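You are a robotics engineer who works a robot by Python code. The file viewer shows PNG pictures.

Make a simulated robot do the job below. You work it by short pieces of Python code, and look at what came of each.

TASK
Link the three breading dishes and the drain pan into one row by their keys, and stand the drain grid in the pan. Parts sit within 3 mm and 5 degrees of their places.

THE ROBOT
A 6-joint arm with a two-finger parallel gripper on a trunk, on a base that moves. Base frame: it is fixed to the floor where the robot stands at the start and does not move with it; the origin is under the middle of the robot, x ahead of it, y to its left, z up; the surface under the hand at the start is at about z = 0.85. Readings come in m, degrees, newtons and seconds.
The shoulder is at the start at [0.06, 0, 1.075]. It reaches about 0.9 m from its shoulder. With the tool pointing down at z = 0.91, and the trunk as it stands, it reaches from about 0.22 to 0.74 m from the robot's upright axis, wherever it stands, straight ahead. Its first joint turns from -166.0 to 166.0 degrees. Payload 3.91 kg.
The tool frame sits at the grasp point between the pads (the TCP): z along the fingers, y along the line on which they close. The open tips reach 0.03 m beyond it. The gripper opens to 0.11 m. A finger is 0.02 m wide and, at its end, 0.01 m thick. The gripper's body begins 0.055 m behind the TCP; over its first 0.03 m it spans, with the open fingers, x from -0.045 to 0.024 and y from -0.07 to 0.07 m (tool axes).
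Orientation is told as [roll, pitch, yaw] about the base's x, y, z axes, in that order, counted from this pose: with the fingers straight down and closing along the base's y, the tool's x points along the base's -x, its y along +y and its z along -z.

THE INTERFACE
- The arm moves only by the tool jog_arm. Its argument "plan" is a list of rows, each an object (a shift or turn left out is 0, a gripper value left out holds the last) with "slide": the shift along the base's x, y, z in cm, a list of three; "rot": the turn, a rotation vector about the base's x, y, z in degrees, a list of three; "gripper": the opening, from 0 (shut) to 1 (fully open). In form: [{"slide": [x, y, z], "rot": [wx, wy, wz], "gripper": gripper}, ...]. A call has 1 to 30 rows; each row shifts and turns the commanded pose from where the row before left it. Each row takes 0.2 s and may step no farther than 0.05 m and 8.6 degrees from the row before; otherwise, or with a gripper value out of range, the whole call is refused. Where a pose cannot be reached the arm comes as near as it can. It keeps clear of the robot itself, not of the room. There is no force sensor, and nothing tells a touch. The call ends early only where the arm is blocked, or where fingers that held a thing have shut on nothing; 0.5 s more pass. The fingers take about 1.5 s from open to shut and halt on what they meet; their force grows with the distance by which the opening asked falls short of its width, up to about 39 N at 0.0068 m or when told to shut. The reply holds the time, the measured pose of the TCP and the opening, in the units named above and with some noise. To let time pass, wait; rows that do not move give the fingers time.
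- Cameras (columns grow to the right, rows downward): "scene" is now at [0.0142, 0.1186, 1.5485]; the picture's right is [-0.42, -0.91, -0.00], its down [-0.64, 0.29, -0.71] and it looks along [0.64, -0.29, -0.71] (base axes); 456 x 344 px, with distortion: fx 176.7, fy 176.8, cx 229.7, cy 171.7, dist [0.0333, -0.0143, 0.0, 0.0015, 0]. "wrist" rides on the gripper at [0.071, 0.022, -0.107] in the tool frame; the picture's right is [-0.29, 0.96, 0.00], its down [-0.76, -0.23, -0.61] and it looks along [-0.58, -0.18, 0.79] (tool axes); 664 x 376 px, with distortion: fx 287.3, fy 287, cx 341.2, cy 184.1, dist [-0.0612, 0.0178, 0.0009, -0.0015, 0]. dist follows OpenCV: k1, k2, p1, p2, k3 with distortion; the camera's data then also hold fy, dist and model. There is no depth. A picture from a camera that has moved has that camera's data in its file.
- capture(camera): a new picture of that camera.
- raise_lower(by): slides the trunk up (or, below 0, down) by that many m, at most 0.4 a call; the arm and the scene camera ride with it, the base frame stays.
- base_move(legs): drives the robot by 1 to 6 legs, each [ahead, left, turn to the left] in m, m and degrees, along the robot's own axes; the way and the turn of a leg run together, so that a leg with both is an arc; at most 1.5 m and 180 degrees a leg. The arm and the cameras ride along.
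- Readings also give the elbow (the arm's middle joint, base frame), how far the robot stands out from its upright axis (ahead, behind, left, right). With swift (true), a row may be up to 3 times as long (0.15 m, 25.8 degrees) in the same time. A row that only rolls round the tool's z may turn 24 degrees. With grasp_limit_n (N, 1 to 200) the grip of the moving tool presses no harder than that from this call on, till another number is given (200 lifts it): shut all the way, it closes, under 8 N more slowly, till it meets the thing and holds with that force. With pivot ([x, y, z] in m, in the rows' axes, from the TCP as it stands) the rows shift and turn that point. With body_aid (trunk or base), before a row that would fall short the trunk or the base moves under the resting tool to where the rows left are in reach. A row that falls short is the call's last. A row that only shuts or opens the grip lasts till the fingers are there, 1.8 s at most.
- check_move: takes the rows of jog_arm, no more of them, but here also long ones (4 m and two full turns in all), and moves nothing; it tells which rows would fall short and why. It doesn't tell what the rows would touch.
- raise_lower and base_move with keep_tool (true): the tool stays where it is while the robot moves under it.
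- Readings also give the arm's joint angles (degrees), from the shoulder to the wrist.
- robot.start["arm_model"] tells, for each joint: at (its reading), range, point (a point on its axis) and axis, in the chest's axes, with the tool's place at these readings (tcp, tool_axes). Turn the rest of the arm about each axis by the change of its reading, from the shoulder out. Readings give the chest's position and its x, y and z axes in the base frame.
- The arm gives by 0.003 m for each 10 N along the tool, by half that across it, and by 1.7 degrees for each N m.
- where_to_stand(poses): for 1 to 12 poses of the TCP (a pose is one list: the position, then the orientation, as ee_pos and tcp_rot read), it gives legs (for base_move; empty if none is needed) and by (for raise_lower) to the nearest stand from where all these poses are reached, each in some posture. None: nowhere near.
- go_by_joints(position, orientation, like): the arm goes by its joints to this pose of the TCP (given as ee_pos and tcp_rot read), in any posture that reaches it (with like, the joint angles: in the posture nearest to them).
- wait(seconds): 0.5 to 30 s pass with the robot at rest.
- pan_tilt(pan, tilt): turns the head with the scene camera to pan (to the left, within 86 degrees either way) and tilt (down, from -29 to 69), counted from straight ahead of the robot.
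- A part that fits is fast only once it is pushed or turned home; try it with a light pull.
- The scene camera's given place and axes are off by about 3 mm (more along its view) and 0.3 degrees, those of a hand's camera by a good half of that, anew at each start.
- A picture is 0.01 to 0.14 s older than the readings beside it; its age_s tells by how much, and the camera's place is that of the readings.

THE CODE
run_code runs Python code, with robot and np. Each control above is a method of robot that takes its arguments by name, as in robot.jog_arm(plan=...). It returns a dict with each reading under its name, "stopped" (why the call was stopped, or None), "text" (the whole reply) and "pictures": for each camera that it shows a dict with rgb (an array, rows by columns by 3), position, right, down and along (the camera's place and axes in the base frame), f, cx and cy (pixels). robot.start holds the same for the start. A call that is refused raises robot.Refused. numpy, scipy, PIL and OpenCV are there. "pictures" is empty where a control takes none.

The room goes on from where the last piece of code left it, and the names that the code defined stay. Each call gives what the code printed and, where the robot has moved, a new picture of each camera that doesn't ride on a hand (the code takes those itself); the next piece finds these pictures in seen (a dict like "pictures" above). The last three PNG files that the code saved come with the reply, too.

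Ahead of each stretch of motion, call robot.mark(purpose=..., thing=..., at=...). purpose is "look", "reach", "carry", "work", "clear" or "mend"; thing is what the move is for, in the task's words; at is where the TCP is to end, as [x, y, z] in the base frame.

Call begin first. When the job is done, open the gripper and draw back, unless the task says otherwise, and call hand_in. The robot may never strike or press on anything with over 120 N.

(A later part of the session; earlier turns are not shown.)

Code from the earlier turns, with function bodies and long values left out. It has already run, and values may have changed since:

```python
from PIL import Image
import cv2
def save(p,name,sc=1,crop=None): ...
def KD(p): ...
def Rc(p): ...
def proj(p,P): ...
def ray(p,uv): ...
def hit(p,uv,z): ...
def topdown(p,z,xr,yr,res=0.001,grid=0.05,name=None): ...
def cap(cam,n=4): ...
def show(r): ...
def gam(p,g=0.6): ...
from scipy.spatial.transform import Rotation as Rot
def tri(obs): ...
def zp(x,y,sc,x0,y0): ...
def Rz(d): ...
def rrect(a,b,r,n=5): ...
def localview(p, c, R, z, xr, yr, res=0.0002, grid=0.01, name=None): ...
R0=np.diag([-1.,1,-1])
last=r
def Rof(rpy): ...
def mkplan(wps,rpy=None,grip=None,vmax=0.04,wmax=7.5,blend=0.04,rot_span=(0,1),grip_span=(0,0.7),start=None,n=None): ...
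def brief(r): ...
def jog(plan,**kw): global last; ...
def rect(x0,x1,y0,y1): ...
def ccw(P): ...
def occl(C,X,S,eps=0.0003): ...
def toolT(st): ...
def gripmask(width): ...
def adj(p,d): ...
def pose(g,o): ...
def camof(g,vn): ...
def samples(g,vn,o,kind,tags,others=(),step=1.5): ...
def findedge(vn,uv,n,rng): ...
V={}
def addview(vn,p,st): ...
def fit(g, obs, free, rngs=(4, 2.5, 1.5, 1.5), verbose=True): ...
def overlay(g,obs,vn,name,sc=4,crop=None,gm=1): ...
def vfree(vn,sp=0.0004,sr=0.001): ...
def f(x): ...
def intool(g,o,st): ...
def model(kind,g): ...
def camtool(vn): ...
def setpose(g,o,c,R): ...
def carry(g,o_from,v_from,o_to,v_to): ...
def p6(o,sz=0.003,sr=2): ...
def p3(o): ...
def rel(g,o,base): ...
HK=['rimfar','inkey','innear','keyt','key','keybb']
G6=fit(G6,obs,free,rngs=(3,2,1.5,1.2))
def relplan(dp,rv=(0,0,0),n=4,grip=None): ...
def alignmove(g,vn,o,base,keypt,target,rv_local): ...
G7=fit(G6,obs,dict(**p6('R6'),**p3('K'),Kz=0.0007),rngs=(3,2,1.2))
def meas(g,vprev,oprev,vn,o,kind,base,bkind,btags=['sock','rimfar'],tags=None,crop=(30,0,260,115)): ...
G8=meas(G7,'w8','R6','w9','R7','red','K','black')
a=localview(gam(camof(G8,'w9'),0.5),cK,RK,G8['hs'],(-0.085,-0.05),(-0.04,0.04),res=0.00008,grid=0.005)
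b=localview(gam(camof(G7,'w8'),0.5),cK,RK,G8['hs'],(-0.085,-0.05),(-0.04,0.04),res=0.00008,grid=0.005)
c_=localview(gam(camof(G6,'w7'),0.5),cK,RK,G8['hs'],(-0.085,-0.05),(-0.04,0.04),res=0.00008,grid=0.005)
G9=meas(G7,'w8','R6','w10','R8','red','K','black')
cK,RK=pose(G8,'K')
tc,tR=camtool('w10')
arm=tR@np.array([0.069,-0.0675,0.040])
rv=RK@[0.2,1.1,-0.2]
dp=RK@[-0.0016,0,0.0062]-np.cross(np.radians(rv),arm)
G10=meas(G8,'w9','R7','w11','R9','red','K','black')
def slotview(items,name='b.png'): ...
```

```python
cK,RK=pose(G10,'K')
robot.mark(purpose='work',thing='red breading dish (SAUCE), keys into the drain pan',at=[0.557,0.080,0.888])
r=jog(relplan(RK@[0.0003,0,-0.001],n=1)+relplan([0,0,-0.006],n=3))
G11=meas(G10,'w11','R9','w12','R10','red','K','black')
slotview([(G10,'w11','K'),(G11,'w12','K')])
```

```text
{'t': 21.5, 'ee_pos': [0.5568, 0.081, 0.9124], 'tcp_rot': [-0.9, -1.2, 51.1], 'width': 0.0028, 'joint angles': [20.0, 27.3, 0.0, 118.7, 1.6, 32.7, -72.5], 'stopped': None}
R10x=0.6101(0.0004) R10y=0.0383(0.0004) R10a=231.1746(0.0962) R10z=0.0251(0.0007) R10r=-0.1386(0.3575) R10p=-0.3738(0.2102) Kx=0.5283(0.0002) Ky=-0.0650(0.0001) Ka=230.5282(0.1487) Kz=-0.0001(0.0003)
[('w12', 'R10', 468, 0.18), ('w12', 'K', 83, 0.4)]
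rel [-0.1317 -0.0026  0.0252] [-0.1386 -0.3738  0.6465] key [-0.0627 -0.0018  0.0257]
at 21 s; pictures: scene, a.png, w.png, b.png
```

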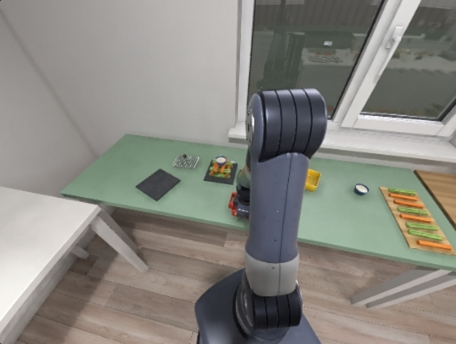

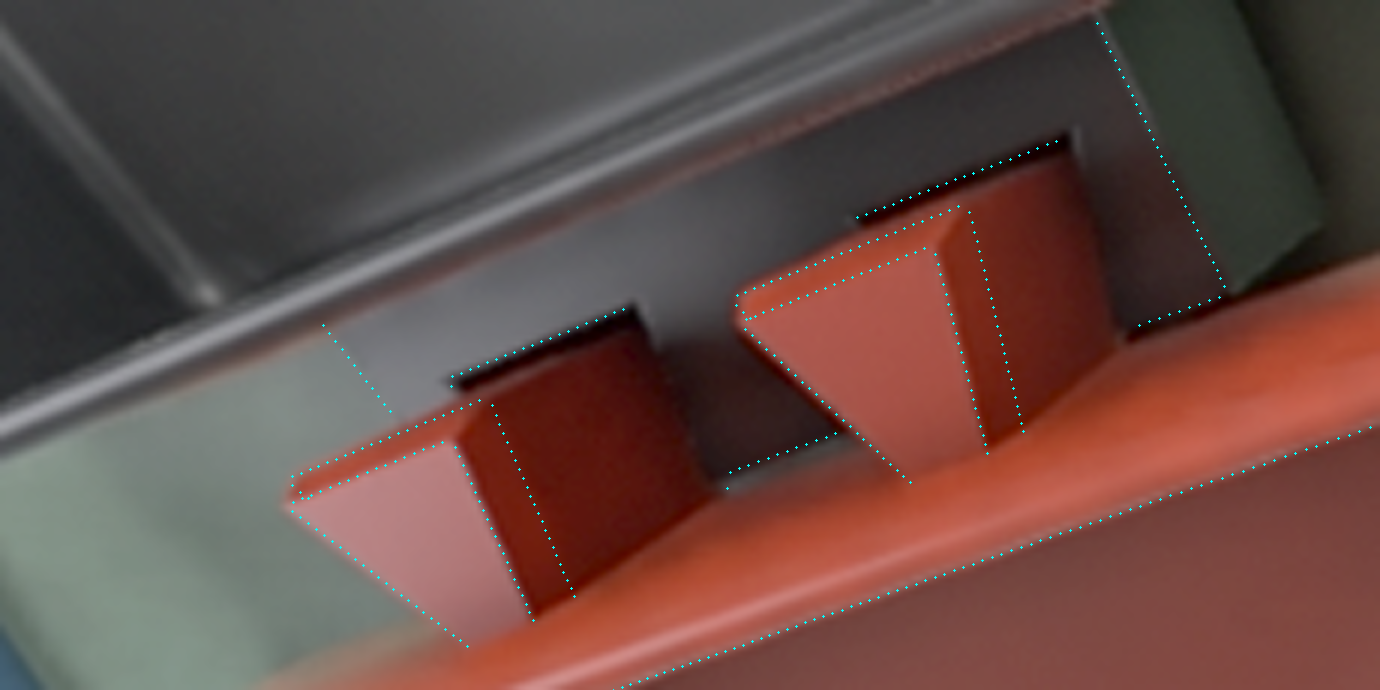

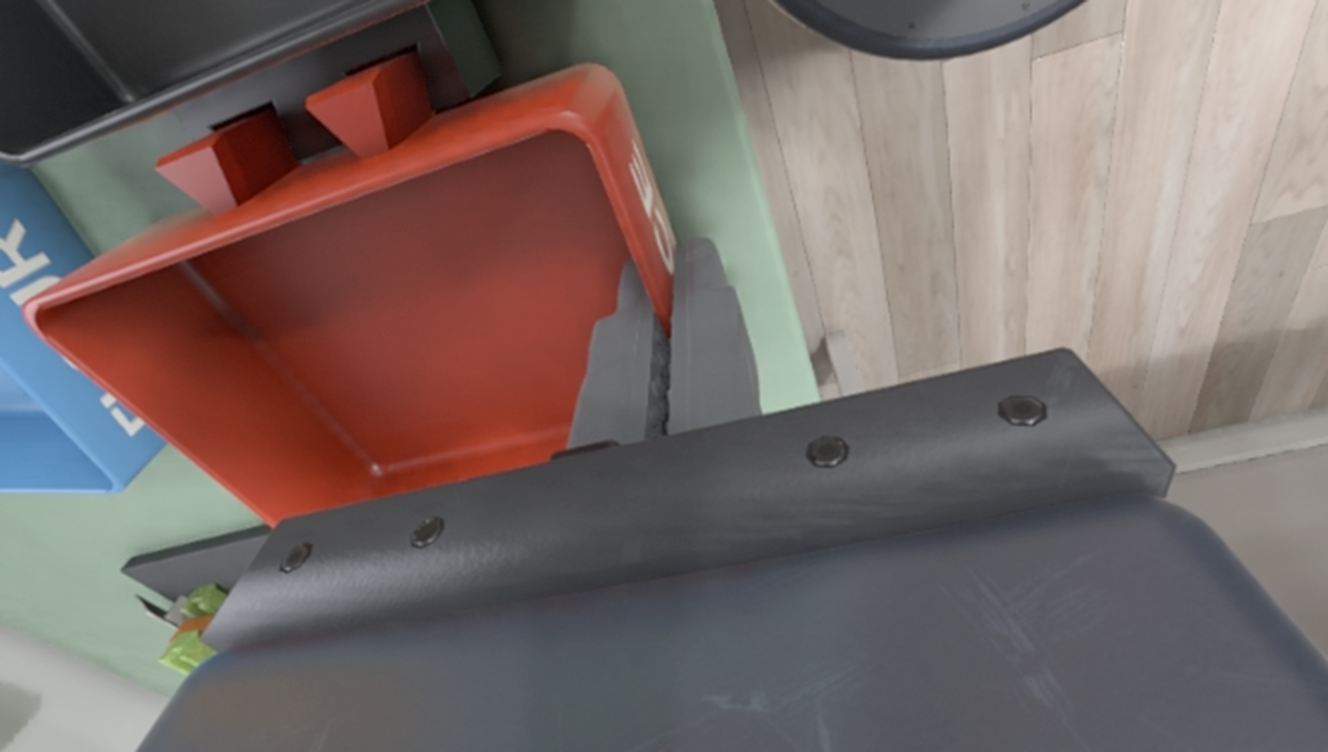

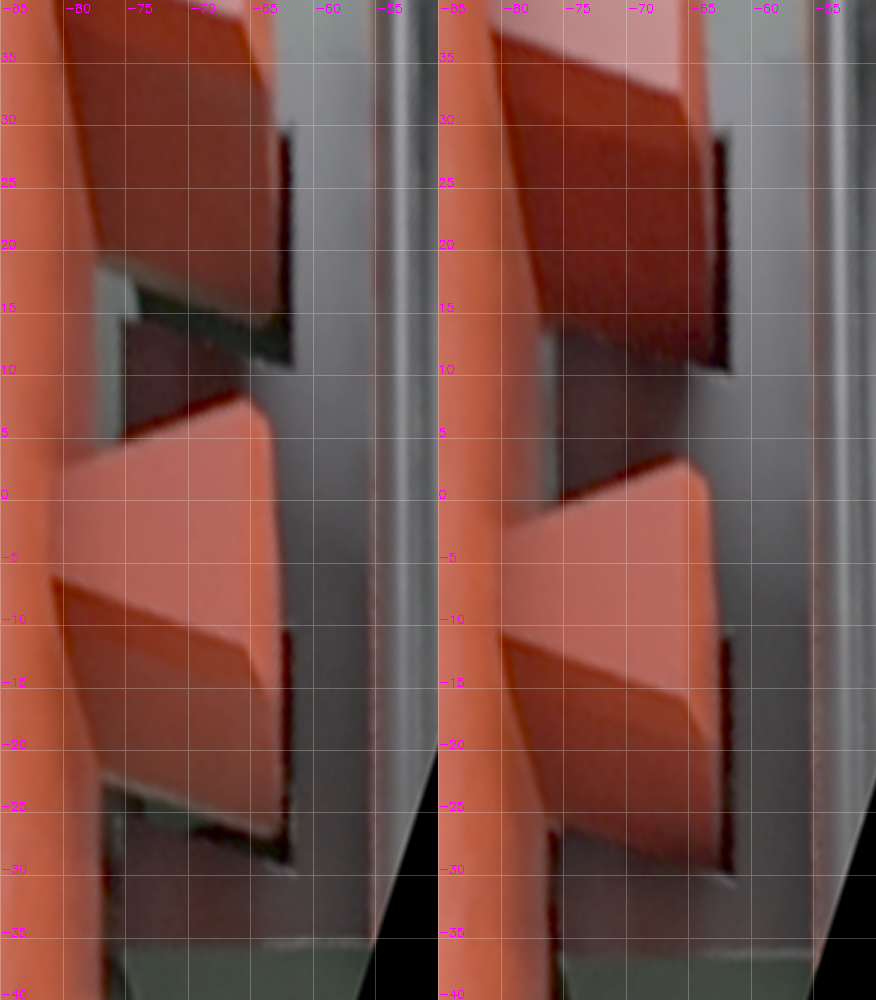

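```python
r=jog(relplan(RK@[0.0002,0.0004,-0.024],n=6))
G12=meas(G11,'w12','R10','w13','R11','red','K','black')
```

```text
{'t': 23.0, 'ee_pos': [0.5565, 0.0793, 0.8904], 'tcp_rot': [-1.0, -1.6, 51.1], 'width': 0.0028, 'joint angles': [20.3, 31.2, 0.0, 119.1, 2.5, 28.3, -73.6], 'stopped': None}
R11x=0.6106(0.0005) R11y=0.0356(0.0005) R11a=230.9121(0.1194) R11z=0.0022(0.0008) R11r=0.2245(0.4525) R11p=-0.3023(0.2608) Kx=0.5286(0.0002) Ky=-0.0662(0.0001) Ka=230.9613(0.1173) Kz=-0.0005(0.0002)
[('w13', 'R11', 446, 0.25), ('w13', 'K', 202, 0.21)]
rel [-0.1308 -0.0005  0.0027] [ 0.2245 -0.3023 -0.0492] key [-0.0617 -0.0005  0.0031]
at 23 s; pictures: scene, a.png, w.png
```

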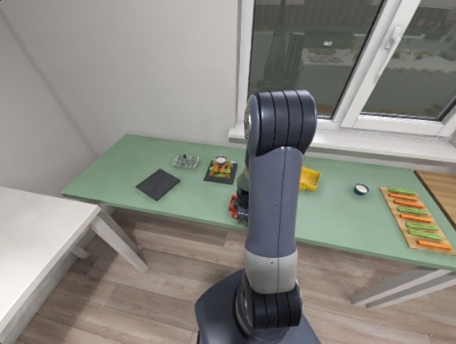

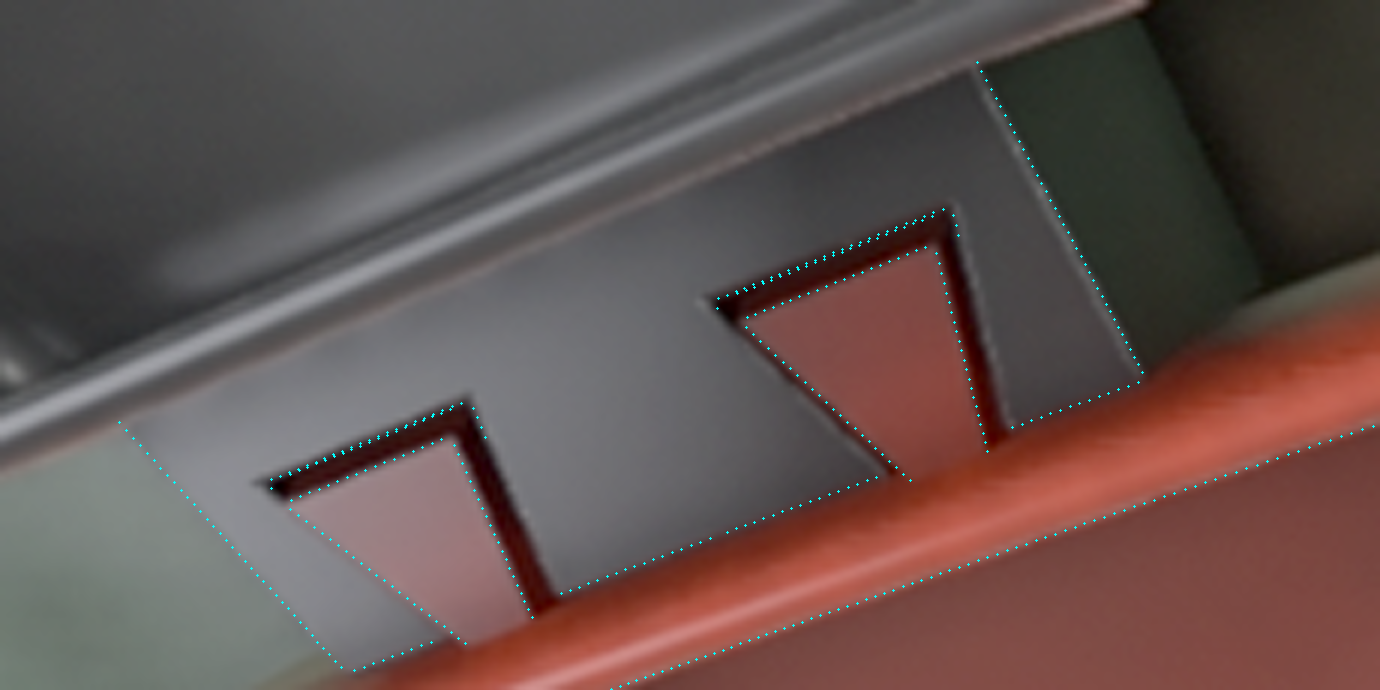

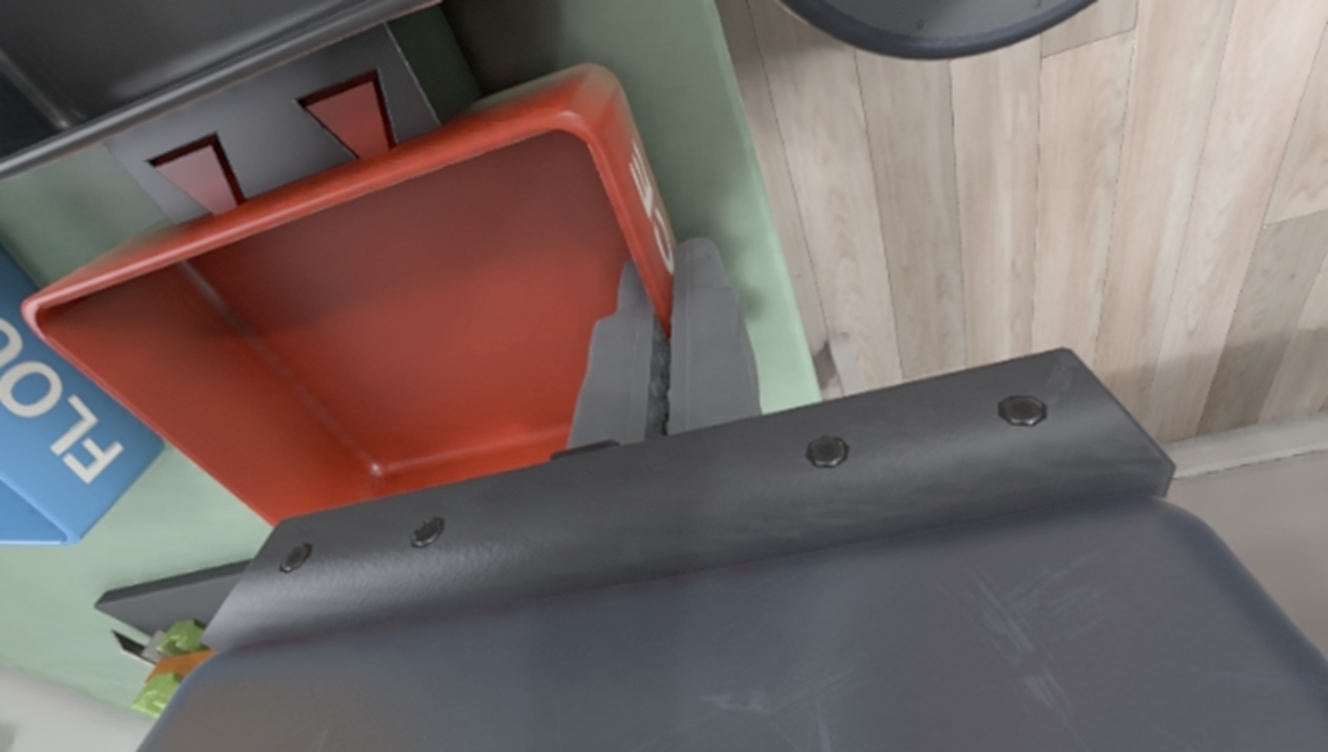

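```python
cK,RK=pose(G12,'K')
robot.mark(purpose='work',thing='red breading dish (SAUCE), press home and light pull',at=[0.560,0.083,0.890])
r=jog([{'slide':[0,0,-0.25]},{'slide':[0,0,0]},{'slide':[0,0,0.38]}]+relplan(RK@[-0.005,0,0],n=2))
G13=dict(G12); G13['Kx']-=0.0045*RK[0,0]; G13['Ky']-=0.0045*RK[1,0]
G13=meas(G13,'w13','R11','w14','R12','red','K','black')
G13.update(Yx=0.627,Yy=-0.313,Ya=123.5,t0=0.007,t1=0.0145,tw=0.0255,tn=0.005)
obs=[('w1','Y','yellow',['rimnear','rimsock','inkey','keyv','keybb','bot'])]
G13=fit(G13,obs,p3('Y'),rngs=(5,3,2,1.2))
overlay(G13,obs,'w1','b.png',8)
```

```text
{'t': 24.3, 'ee_pos': [0.5592, 0.0817, 0.8902], 'tcp_rot': [-0.5, -1.5, 50.7], 'width': 0.0028, 'joint angles': [19.6, 31.3, 0.0, 118.6, 2.5, 29.0, -72.4], 'stopped': None}
R12x=0.6126(0.0005) R12y=0.0390(0.0005) R12a=230.4293(0.1021) R12z=0.0027(0.0008) R12r=0.0614(0.4244) R12p=-0.4615(0.2419) Kx=0.5297(0.0002) Ky=-0.0619(0.0001) Ka=230.2427(0.1341) Kz=0.0007(0.0002)
[('w14', 'R12', 453, 0.2), ('w14', 'K', 144, 0.26)]
rel [-0.1306 -0.0008  0.002 ] [ 0.0614 -0.4615  0.1866] key [-0.0616 -0.0006  0.0026]
Yx=0.6345(0.0003) Yy=-0.3136(0.0002) Ya=124.6216(0.3027)
[('w1', 'Y', 168, 0.34)]
at 24 s; pictures: scene, a.png, w.png, b.png
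```

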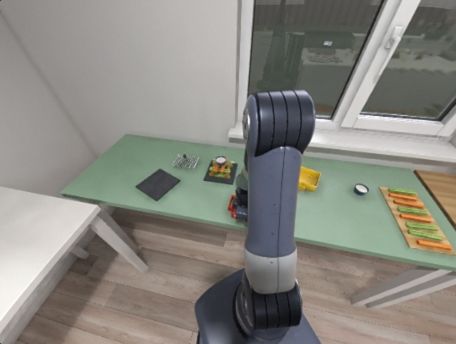

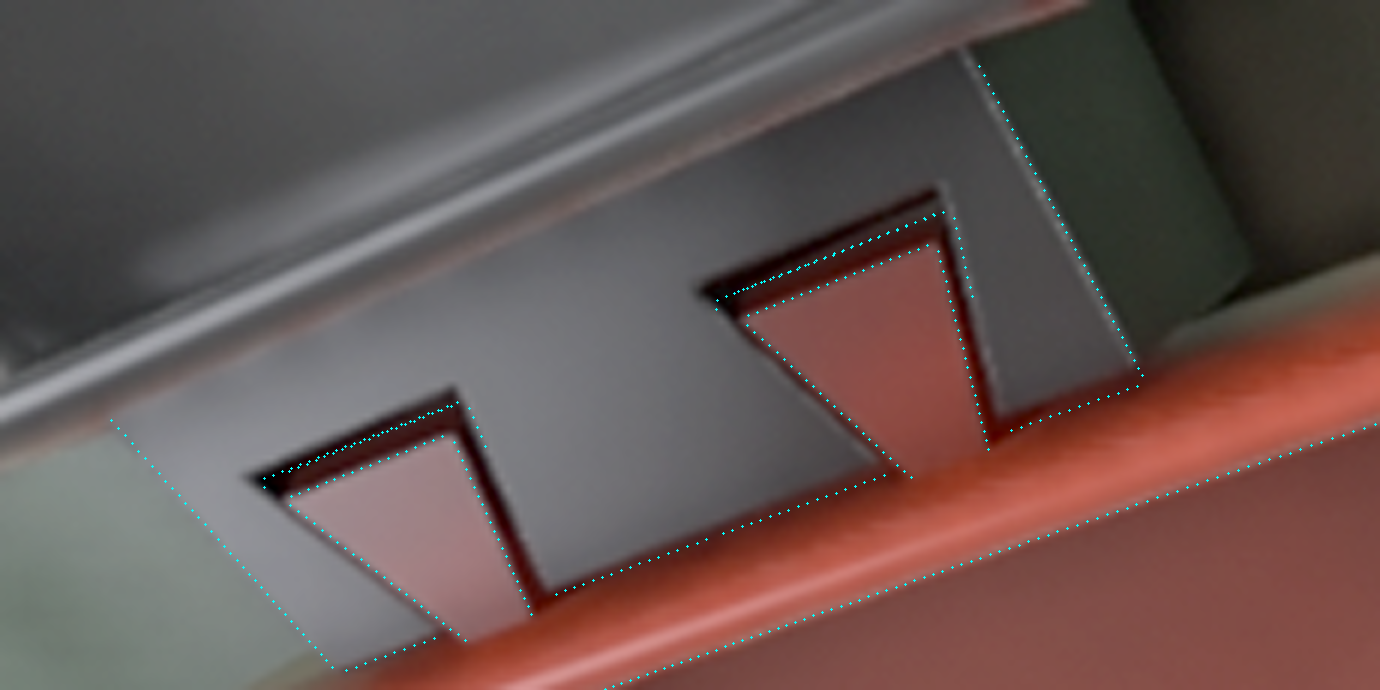

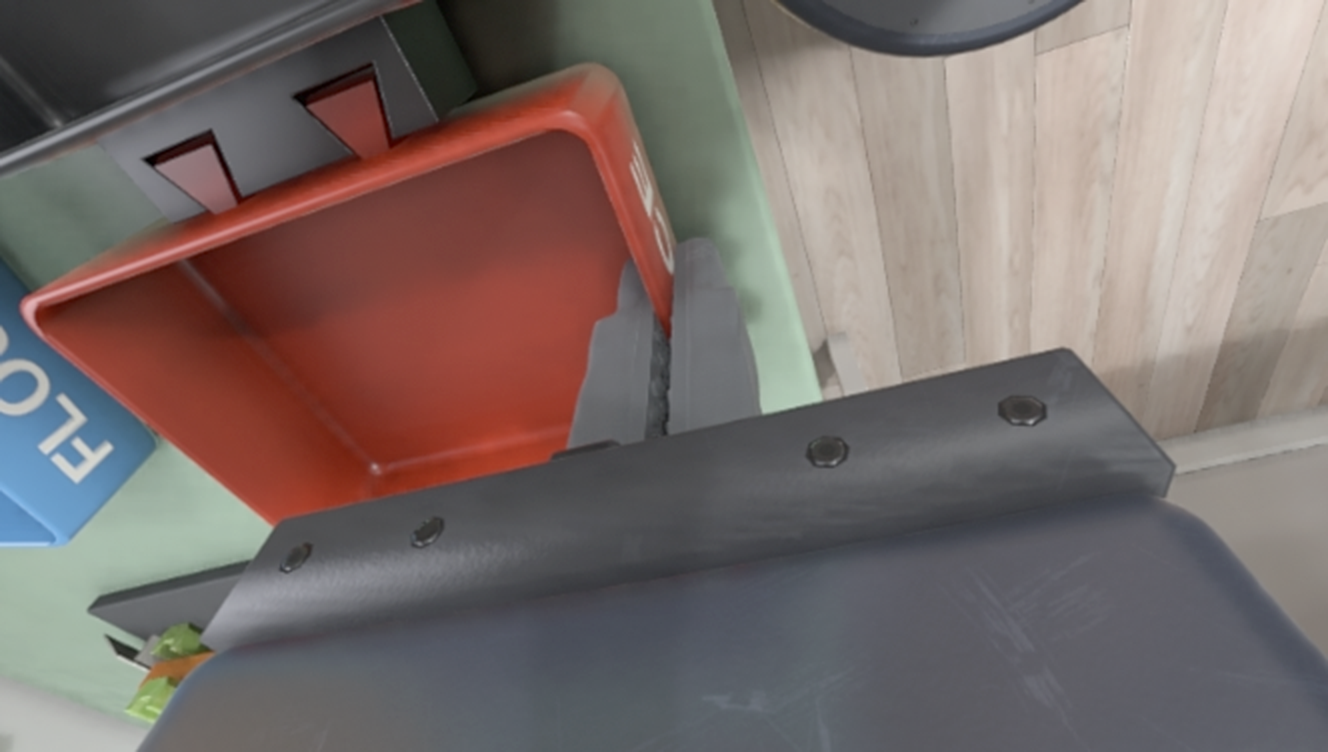

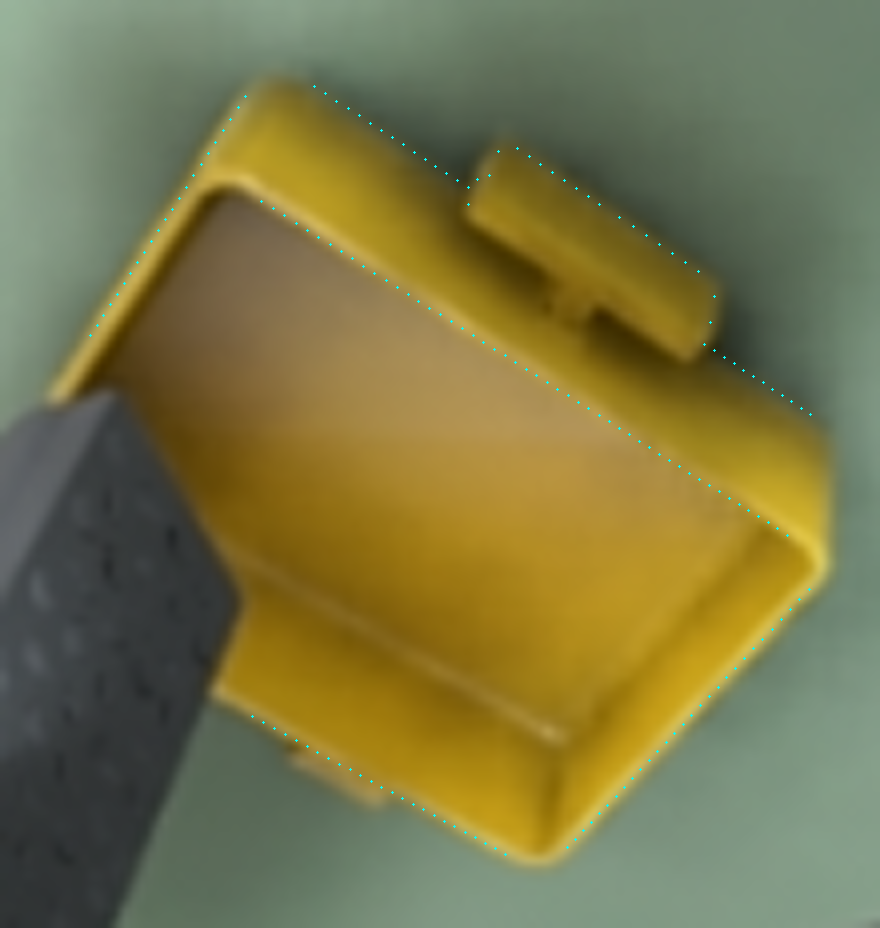

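```python
here=np.array(last['ee_pos'])
robot.mark(purpose='clear',thing='red breading dish (SAUCE)',at=[float(here[0]),float(here[1]),0.89])
r=jog([{'gripper':0.38}])
c,R=pose(G13,'Y'); gp=c+R@[0,-0.068,0]; gp[2]=0.891; print(gp)
plan=mkplan([[here[0],here[1],0.985],[gp[0],gp[1],0.985],[gp[0],gp[1],0.94]],[0,0,G13['Ya']-180],blend=0.04,rot_span=(0.12,0.95),wmax=8.2)
print(len(plan),robot.check_move(plan=plan)['text'])
robot.mark(purpose='reach',thing='yellow breading dish (BATTER)',at=list(map(float,gp)))
r=jog(plan)
p=cap('wrist',3); addview('y1',p,last); save(p,'w.png',2)
localview(camof(G13,'y1'),c,R,0.0275,(-0.09,0.09),(-0.085,0.1),name='a.png');
```

```text
{'t': 25.3, 'ee_pos': [0.5598, 0.0837, 0.8901], 'tcp_rot': [-0.9, -1.5, 51.2], 'width': 0.0416, 'joint angles': [19.3, 31.5, 0.0, 118.8, 2.5, 28.3, -72.6], 'stopped': None}
[ 0.6905 -0.2749  0.891 ]
18 every row is in reach
{'t': 29.9, 'ee_pos': [0.69, -0.2768, 0.9396], 'tcp_rot': [0.0, 0.0, -55.5], 'width': 0.0416, 'joint angles': [47.1, 62.9, 0.0, 43.4, -0.1, 73.8, 8.4], 'stopped': None}
at 30 s; pictures: scene, w.png, a.png
```

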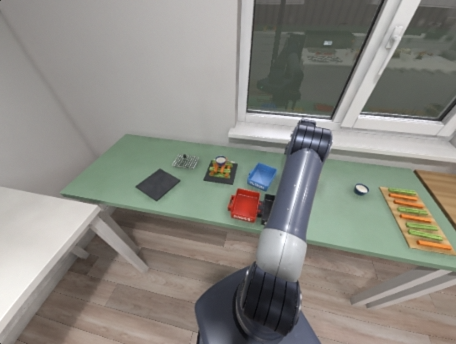

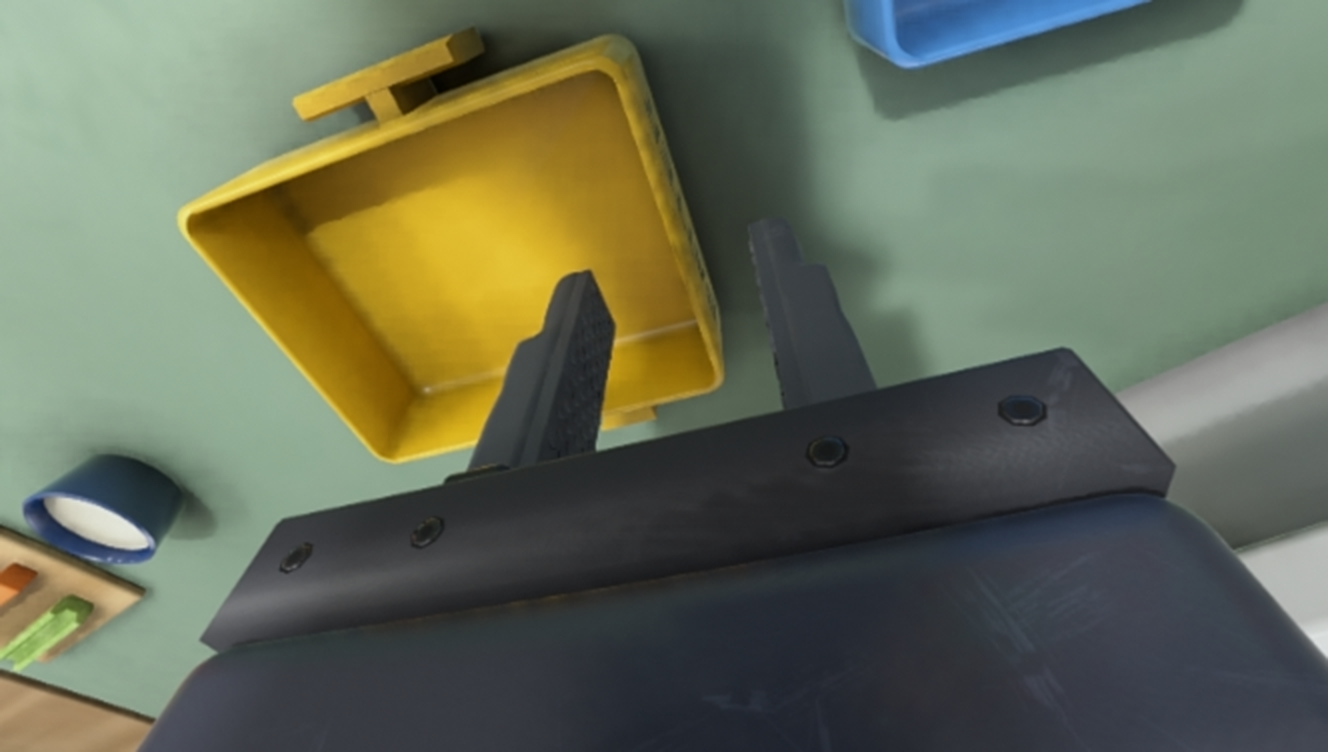

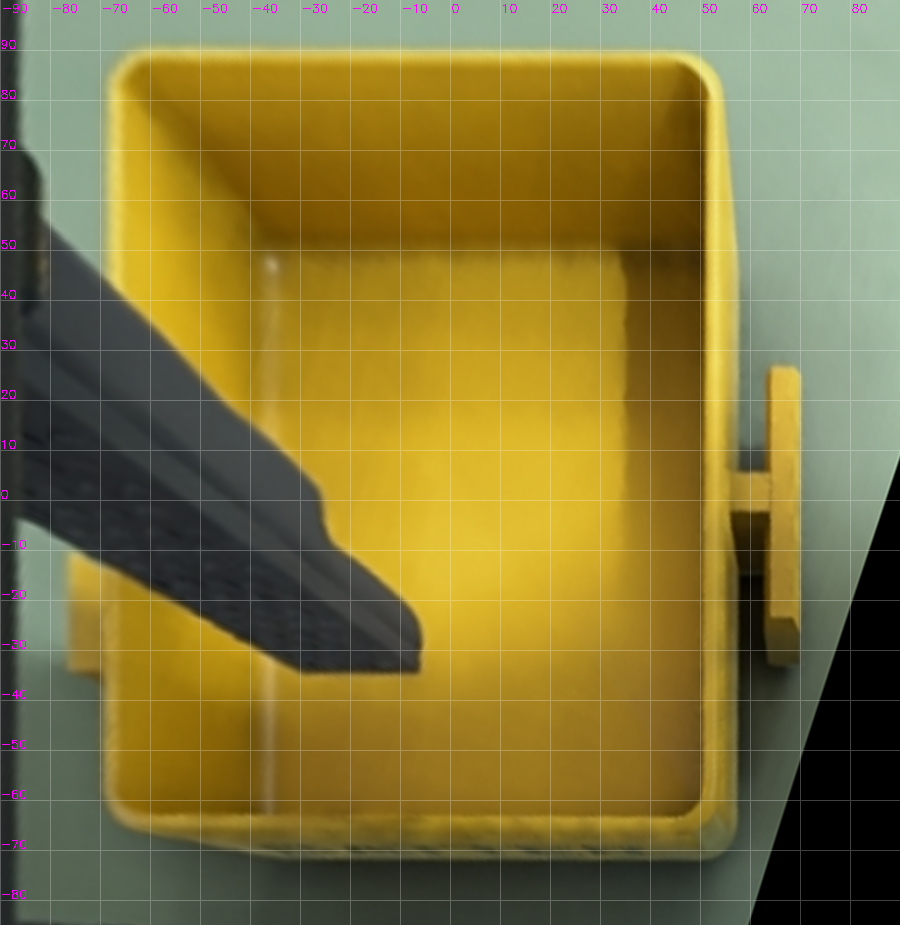

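```python
G14=dict(G13); G14.update(t0=0.0078,t1=0.0145,tw=0.026,tn=0.0052,Yx=0.6335,Yy=-0.3138)
YT=['rimfar','rimsock','inkey','innear','keyt']
obs=[('y1','Y','yellow',YT)]
G14=fit(G14,obs,dict(**p3('Y'),Yz=0.001),rngs=(3,2,1.2))
def gripdish(g,o,kind,pre,tags):
    c,R=pose(g,o); gp=c+R@[0,-0.068,0]
    r=jog(mkplan([[gp[0],gp[1],0.919]],[0,0,g[o+'a']-180],vmax=0.015))
    if r['stopped']: return g,False
    p=cap('wrist',1); addview(pre+'2',p,last)
    # the dish's colour must still be at points just inside its rim
    pts=np.array([[0.045,0.06,0.044],[0.045,-0.06,0.044],[-0.03,0.06,0.044],[0.0,0.03,0.044]])@R.T+c
    uv=np.round(proj(p,pts)).astype(int); col=cv2.cvtColor(p['rgb'],cv2.COLOR_RGB2HSV)[uv[:,1],uv[:,0]]; print(col.tolist())
    if col[:,1].min()<90: save(p,'w.png',2); return g,False
    r=jog(relplan([0,0,-0.028],n=3)+[{'gripper':0.0}])
    p=cap('wrist',3); addview(pre+'3',p,last); save(p,'w.png',2)
    return g,True
G14,ok=gripdish(G14,'Y','yellow','y',YT)
if ok:
    G14.update(Y3x=G14['Yx'],Y3y=G14['Yy'],Y3a=G14['Ya'])
    tc,tR=camtool('y3'); c,R=pose(G14,'Y'); q=(c-tc)@tR; q[1]=-0.068; setpose(G14,'Y3',tc+tR@q,tR@np.diag([1,-1,-1]))
    obs=[('y3','Y3','yellow',HK)]
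    G14=fit(G14,obs,p6('Y3'),rngs=(3,2,1.2)); overlay(G14,obs,'y3','a.png',6,crop=(30,0,260,115))
```

```text
Yx=0.6332(0.0001) Yy=-0.3139(0.0001) Ya=124.3264(0.0901) Yz=0.0014(0.0002)
[('y1', 'Y', 421, 0.16)]
{'t': 30.8, 'ee_pos': [0.69, -0.2731, 0.9184], 'tcp_rot': [-0.2, 0.2, -56.1], 'width': 0.0416, 'joint angles': [47.0, 64.1, 0.0, 44.8, -0.1, 71.3, 9.0], 'stopped': None}
[[22, 233, 137], [21, 202, 129], [22, 231, 150], [21, 230, 124]]
{'t': 32.6, 'ee_pos': [0.6893, -0.2741, 0.8909], 'tcp_rot': [0.0, 0.0, -55.9], 'width': 0.0029, 'joint angles': [47.1, 66.1, 0.0, 45.8, 0.0, 67.8, 8.7], 'stopped': None}
Y3x=0.6327(0.0002) Y3y=-0.3142(0.0002) Y3a=123.9065(0.1064) Y3z=0.0015(0.0003) Y3r=-0.6746(0.1746) Y3p=-0.3254(0.1715)
[('y3', 'Y3', 400, 0.26)]
at 33 s; pictures: scene, w.png, a.png
```

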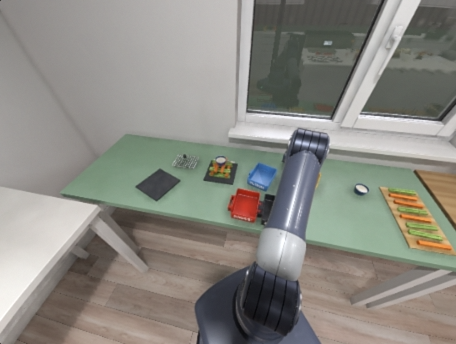

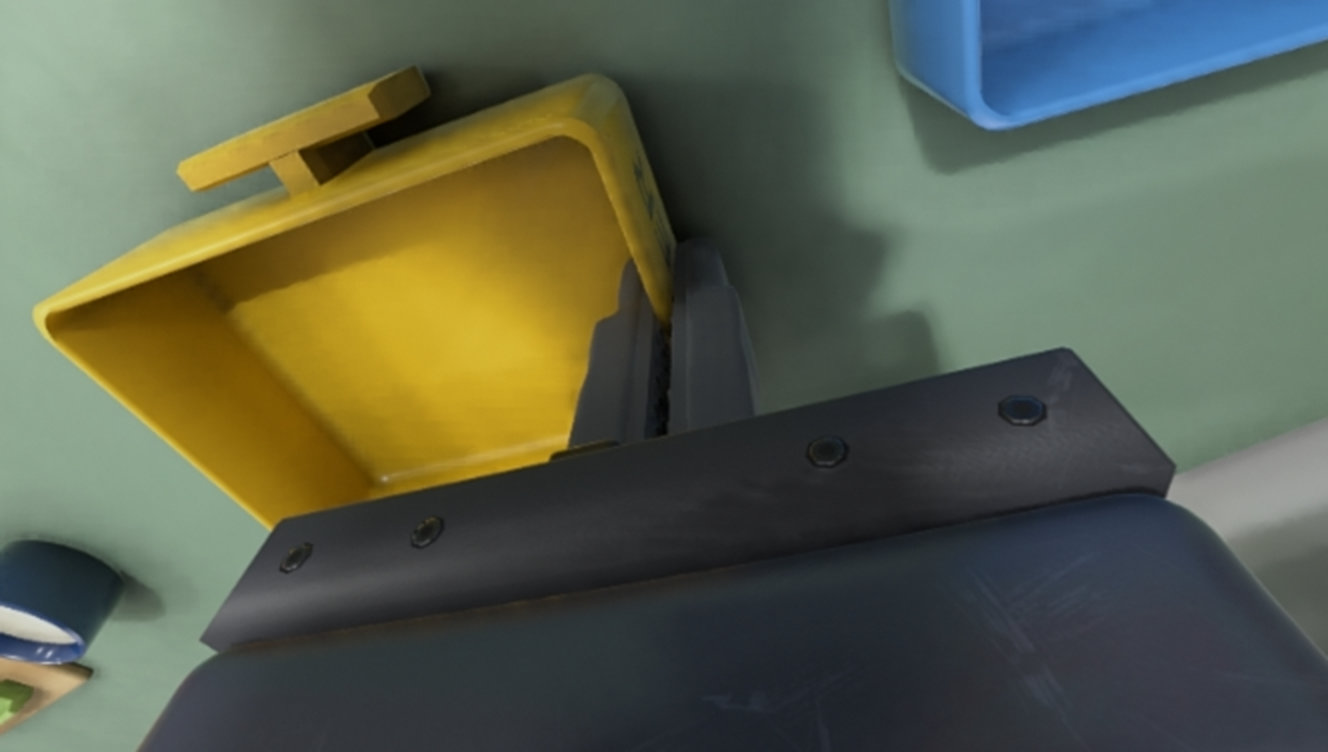

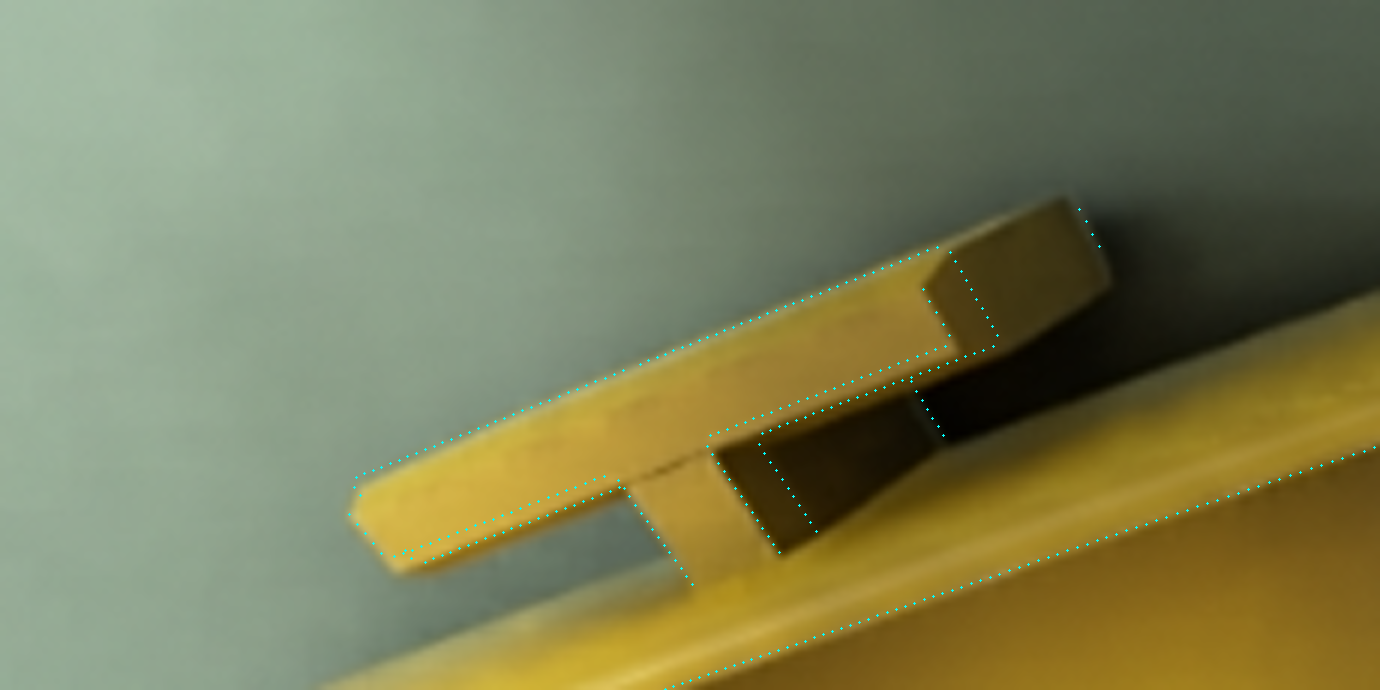

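```python
def hoverfor(g,o,vn,base,dz):
    tc,tR=camtool(vn); c,R=pose(g,o); q=(c-tc)@tR
    cb,_=pose(g,base); Rb=Rz(g[base+'a'])
    tg=cb+Rb@[-0.131-q[0],-0.068,0]; tg[2]=tc[2]+dz; print(q,tg); return tg
G14['R12a']=230.7
tg=hoverfor(G14,'Y3','y3','R12',0.046); zg=camtool('y3')[0][2]; print(zg)
here=np.array(last['ee_pos'])
plan=mkplan([[here[0],here[1],0.985],[0.635,-0.03,0.99],[tg[0],tg[1],0.985],tg],[-0.3,-0.25,50.7],blend=0.05,rot_span=(0.08,0.92),wmax=8.2)
print(len(plan),robot.check_move(plan=plan)['text'])
robot.mark(purpose='carry',thing='yellow breading dish (BATTER)',at=[float(tg[0]),float(tg[1]),0.891])
r=jog(plan)
p=cap('wrist',4); addview('y4',p,last); save(gam(p,0.8),'w.png',2); save(gam(p,0.7),'a.png',6,(50,0,280,115))
G15=dict(G14); G15.update(Sx=G14['R12x'],Sy=G14['R12y'],Sa=230.7)
slotview([(G15,'y4','S')])
```

```text
[-0.0012 -0.0684  0.0401] [0.6422 0.1825 0.9362]
0.8902439574994471
18 every row is in reach
{'t': 37.2, 'ee_pos': [0.6425, 0.1826, 0.9353], 'tcp_rot': [-0.1, -0.2, 50.9], 'width': 0.0029, 'joint angles': [0.2, 31.0, 0.0, 104.7, 0.3, 44.0, -51.2], 'stopped': None}
at 37 s; pictures: scene, w.png, a.png, b.png
```

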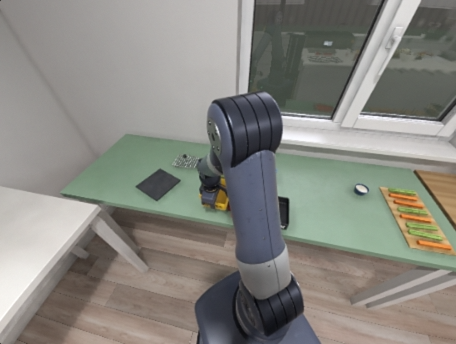

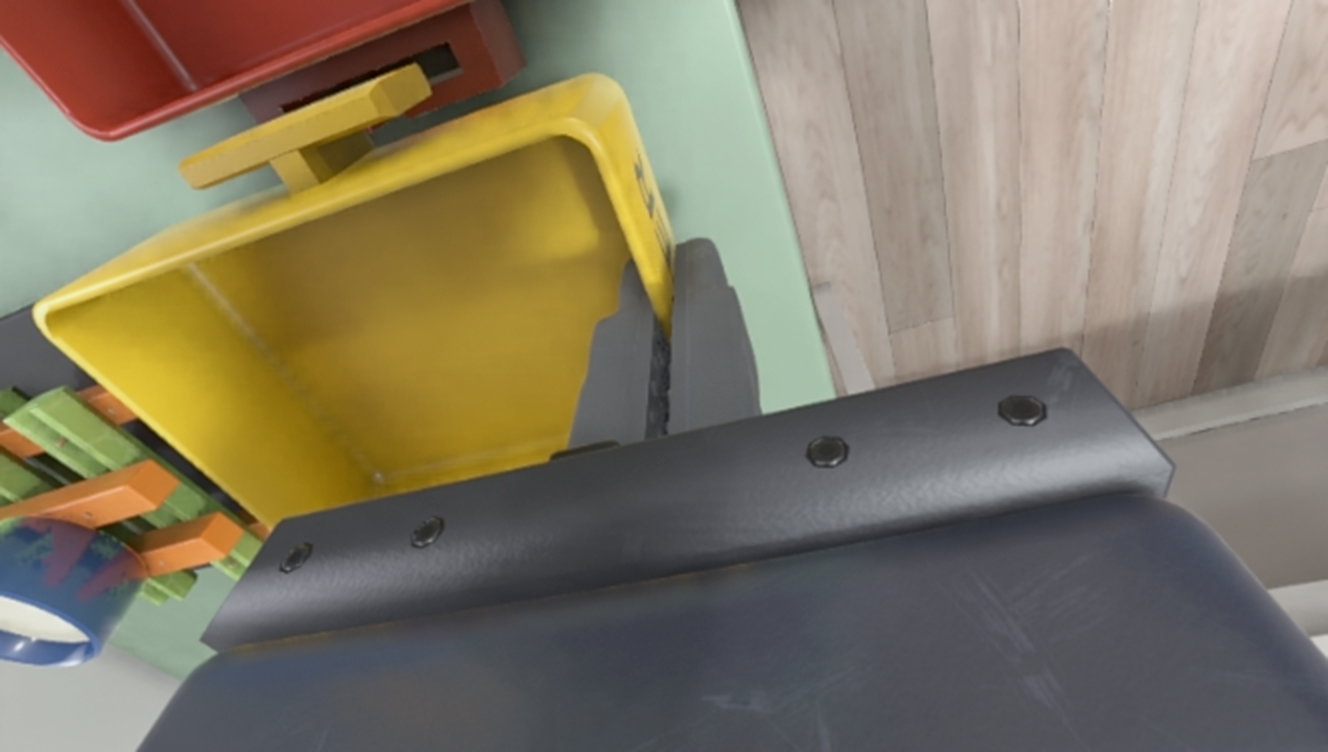

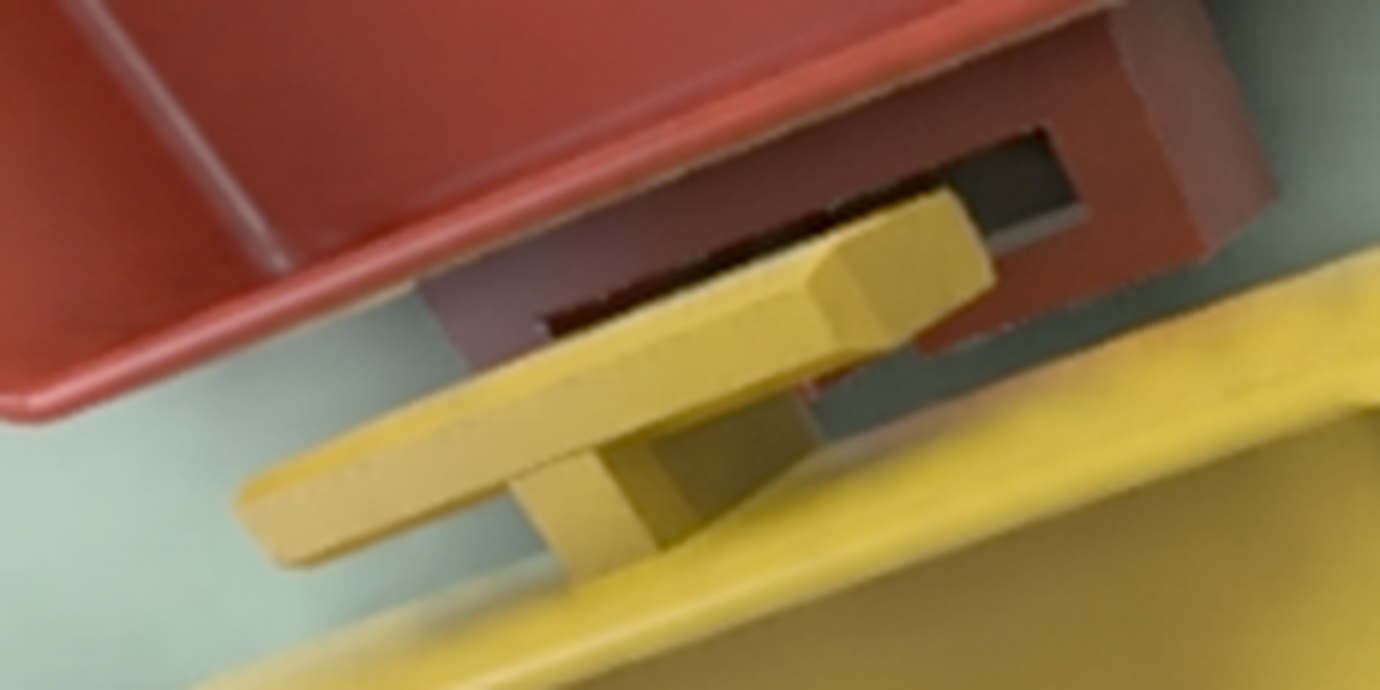

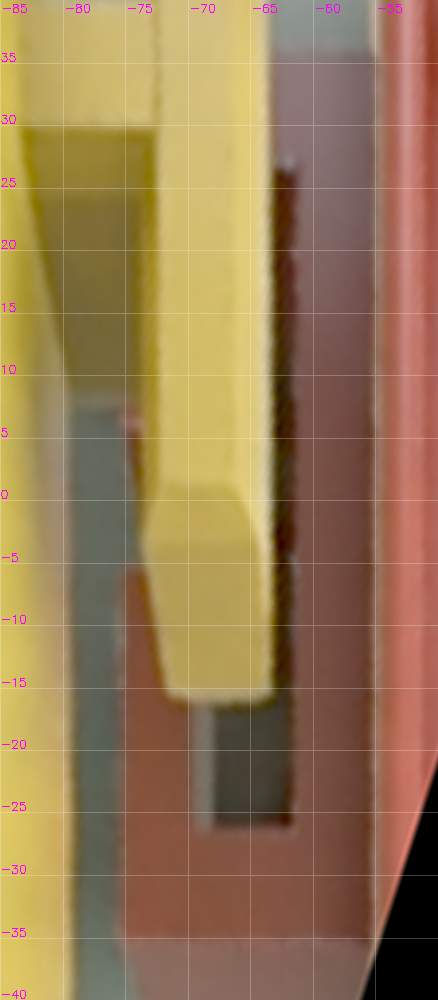

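```python
G15.update(Tb=0.0068,Tx=0.0152,Td=0.0208,Ti=0.0265,To=0.0357,t0=0.0068,Sz=0.0)
carry(G15,'Y3','y3','Y4','y4')
YK=['rimfar','inkey','innear','keyt','key','keyb','keyv']
obs=[('y4','Y4','yellow',YK),('y3','Y3','yellow',['rimfar','inkey','innear','keyt','key','keyv']),('y4','S','red',['sock','sockback','rimfar'],[('Y4','yellow')])]
G16=fit(G15,obs,dict(**p6('Y4'),**p6('Y3'),**p3('S'),Sz=0.0007,**{k:0.0006 for k in ['t0','t1','tw','tn','Tx','Td','Ti','To']}),rngs=(2.5,1.5,1.2))
overlay(G16,obs,'y4','a.png',6,crop=(50,0,280,115),gm=0.7)
def keyrel(g,o,base,L):
    d,D=rel(g,o,base); print('rot',Rot.from_matrix(D).as_euler('xyz',degrees=True),'key',d+D@[g['a']+L,0,0])
keyrel(G16,'Y4','S',(G16['t0']+G16['t1'])/2); print(-G16['a']-(G16['Tb']+G16['Tx'])/2)
def kinz(v0,vn):
    (t0,R0_),(t1,R1)=camtool(v0),camtool(vn); q=np.array([0.065,-0.068,0.041]); return (t1+R1@q-t0-R0_@q)[2], V[vn]['st']['ee_pos'][2]-V[v0]['st']['ee_pos'][2]+((R1-R0_)@q)[2]
print(kinz('y3','y4'))
```

```text
Y4x=0.6963(0.0002) Y4y=0.1417(0.0002) Y4a=231.1190(0.0697) Y4z=0.0471(0.0003) Y4r=-1.2160(0.1888) Y4p=0.7514(0.1256) Y3x=0.6339(0.0005) Y3y=-0.3146(0.0003) Y3a=124.4136(0.0831) Y3z=0.0023(0.0006) Y3r=-1.0341(0.3646) Y3p=0.4029(0.1799) Sx=0.6127(0.0004) Sy=0.0389(0.0003) Sa=230.4778(0.2527) Sz=-0.0000(0.0007) t0=0.0076(0.0001) t1=0.0150(0.0001) tw=0.0262(0.0001) tn=0.0052(0.0001) Tx=0.0148(0.0002) Td=0.0207(0.0002) Ti=0.0266(0.0002) To=0.0355(0.0002)
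[('y4', 'Y4', 631, 0.22), ('y3', 'Y3', 545, 0.15), ('y4', 'S', 145, 0.17)]
rot [-1.216   0.7514  0.6412] key [-0.0666 -0.0002  0.0463]
-0.06541952980476257
(np.float64(0.04448341716079563), np.float64(0.044400231023555954))
at 37 s; pictures: a.png
```

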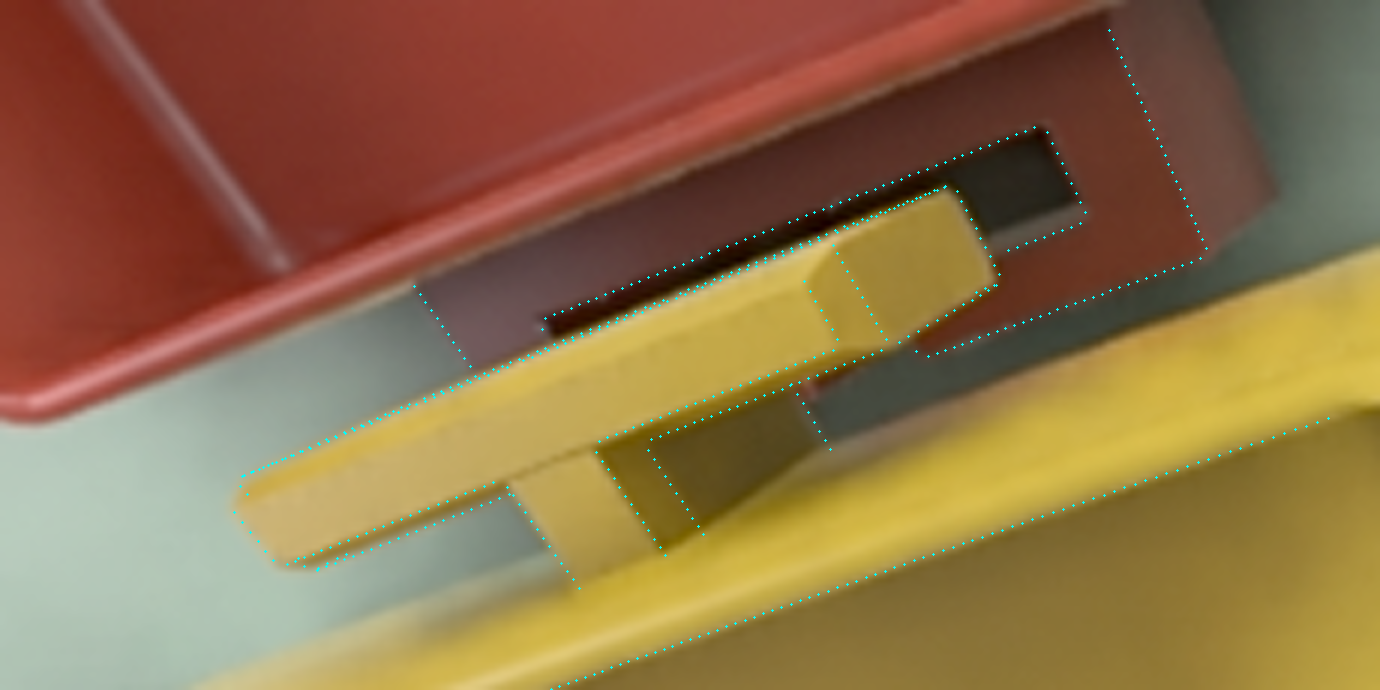

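```python
cS,RS=pose(G16,'S')
tc,tR=camtool('y4'); arm=tR@np.array([0.065,-0.068,0.040]); rv=np.array([0,0,-0.4])
dp=RS@[0.0011,-0.0007,-0.0133]-np.cross(np.radians(rv),arm)
r=jog(relplan(dp,rv,3))
G17=meas(G16,'y4','Y4','y5','Y5','yellow','S','red',btags=['sock','sockback','rimfar'],tags=YK)
keyrel(G17,'Y5','S',(G16['t0']+G16['t1'])/2); print(kinz('y3','y5'))
slotview([(G16,'y4','S'),(G17,'y5','S')])
```

```text
{'t': 38.0, 'ee_pos': [0.6424, 0.1809, 0.9222], 'tcp_rot': [-0.3, -0.3, 50.4], 'width': 0.0029, 'joint angles': [0.2, 32.8, 0.0, 105.4, 0.1, 41.3, -50.7], 'stopped': None}
Y5x=0.6964(0.0002) Y5y=0.1411(0.0002) Y5a=230.7026(0.0672) Y5z=0.0341(0.0003) Y5r=-0.9125(0.1917) Y5p=1.0327(0.1145) Sx=0.6136(0.0002) Sy=0.0394(0.0001) Sa=230.5067(0.1454) Sz=-0.0003(0.0003)
[('y5', 'Y5', 635, 0.2), ('y5', 'S', 93, 0.19)]
rel [-0.1311 -0.0008  0.0343] [-0.9125  1.0327  0.196 ] key [-0.0621 -0.0006  0.0331]
rot [-0.9125  1.0327  0.196 ] key [-0.0652 -0.0006  0.0331]
(np.float64(0.03096077066261927), np.float64(0.03141067689002457))
at 38 s; pictures: scene, a.png, w.png, b.png
```

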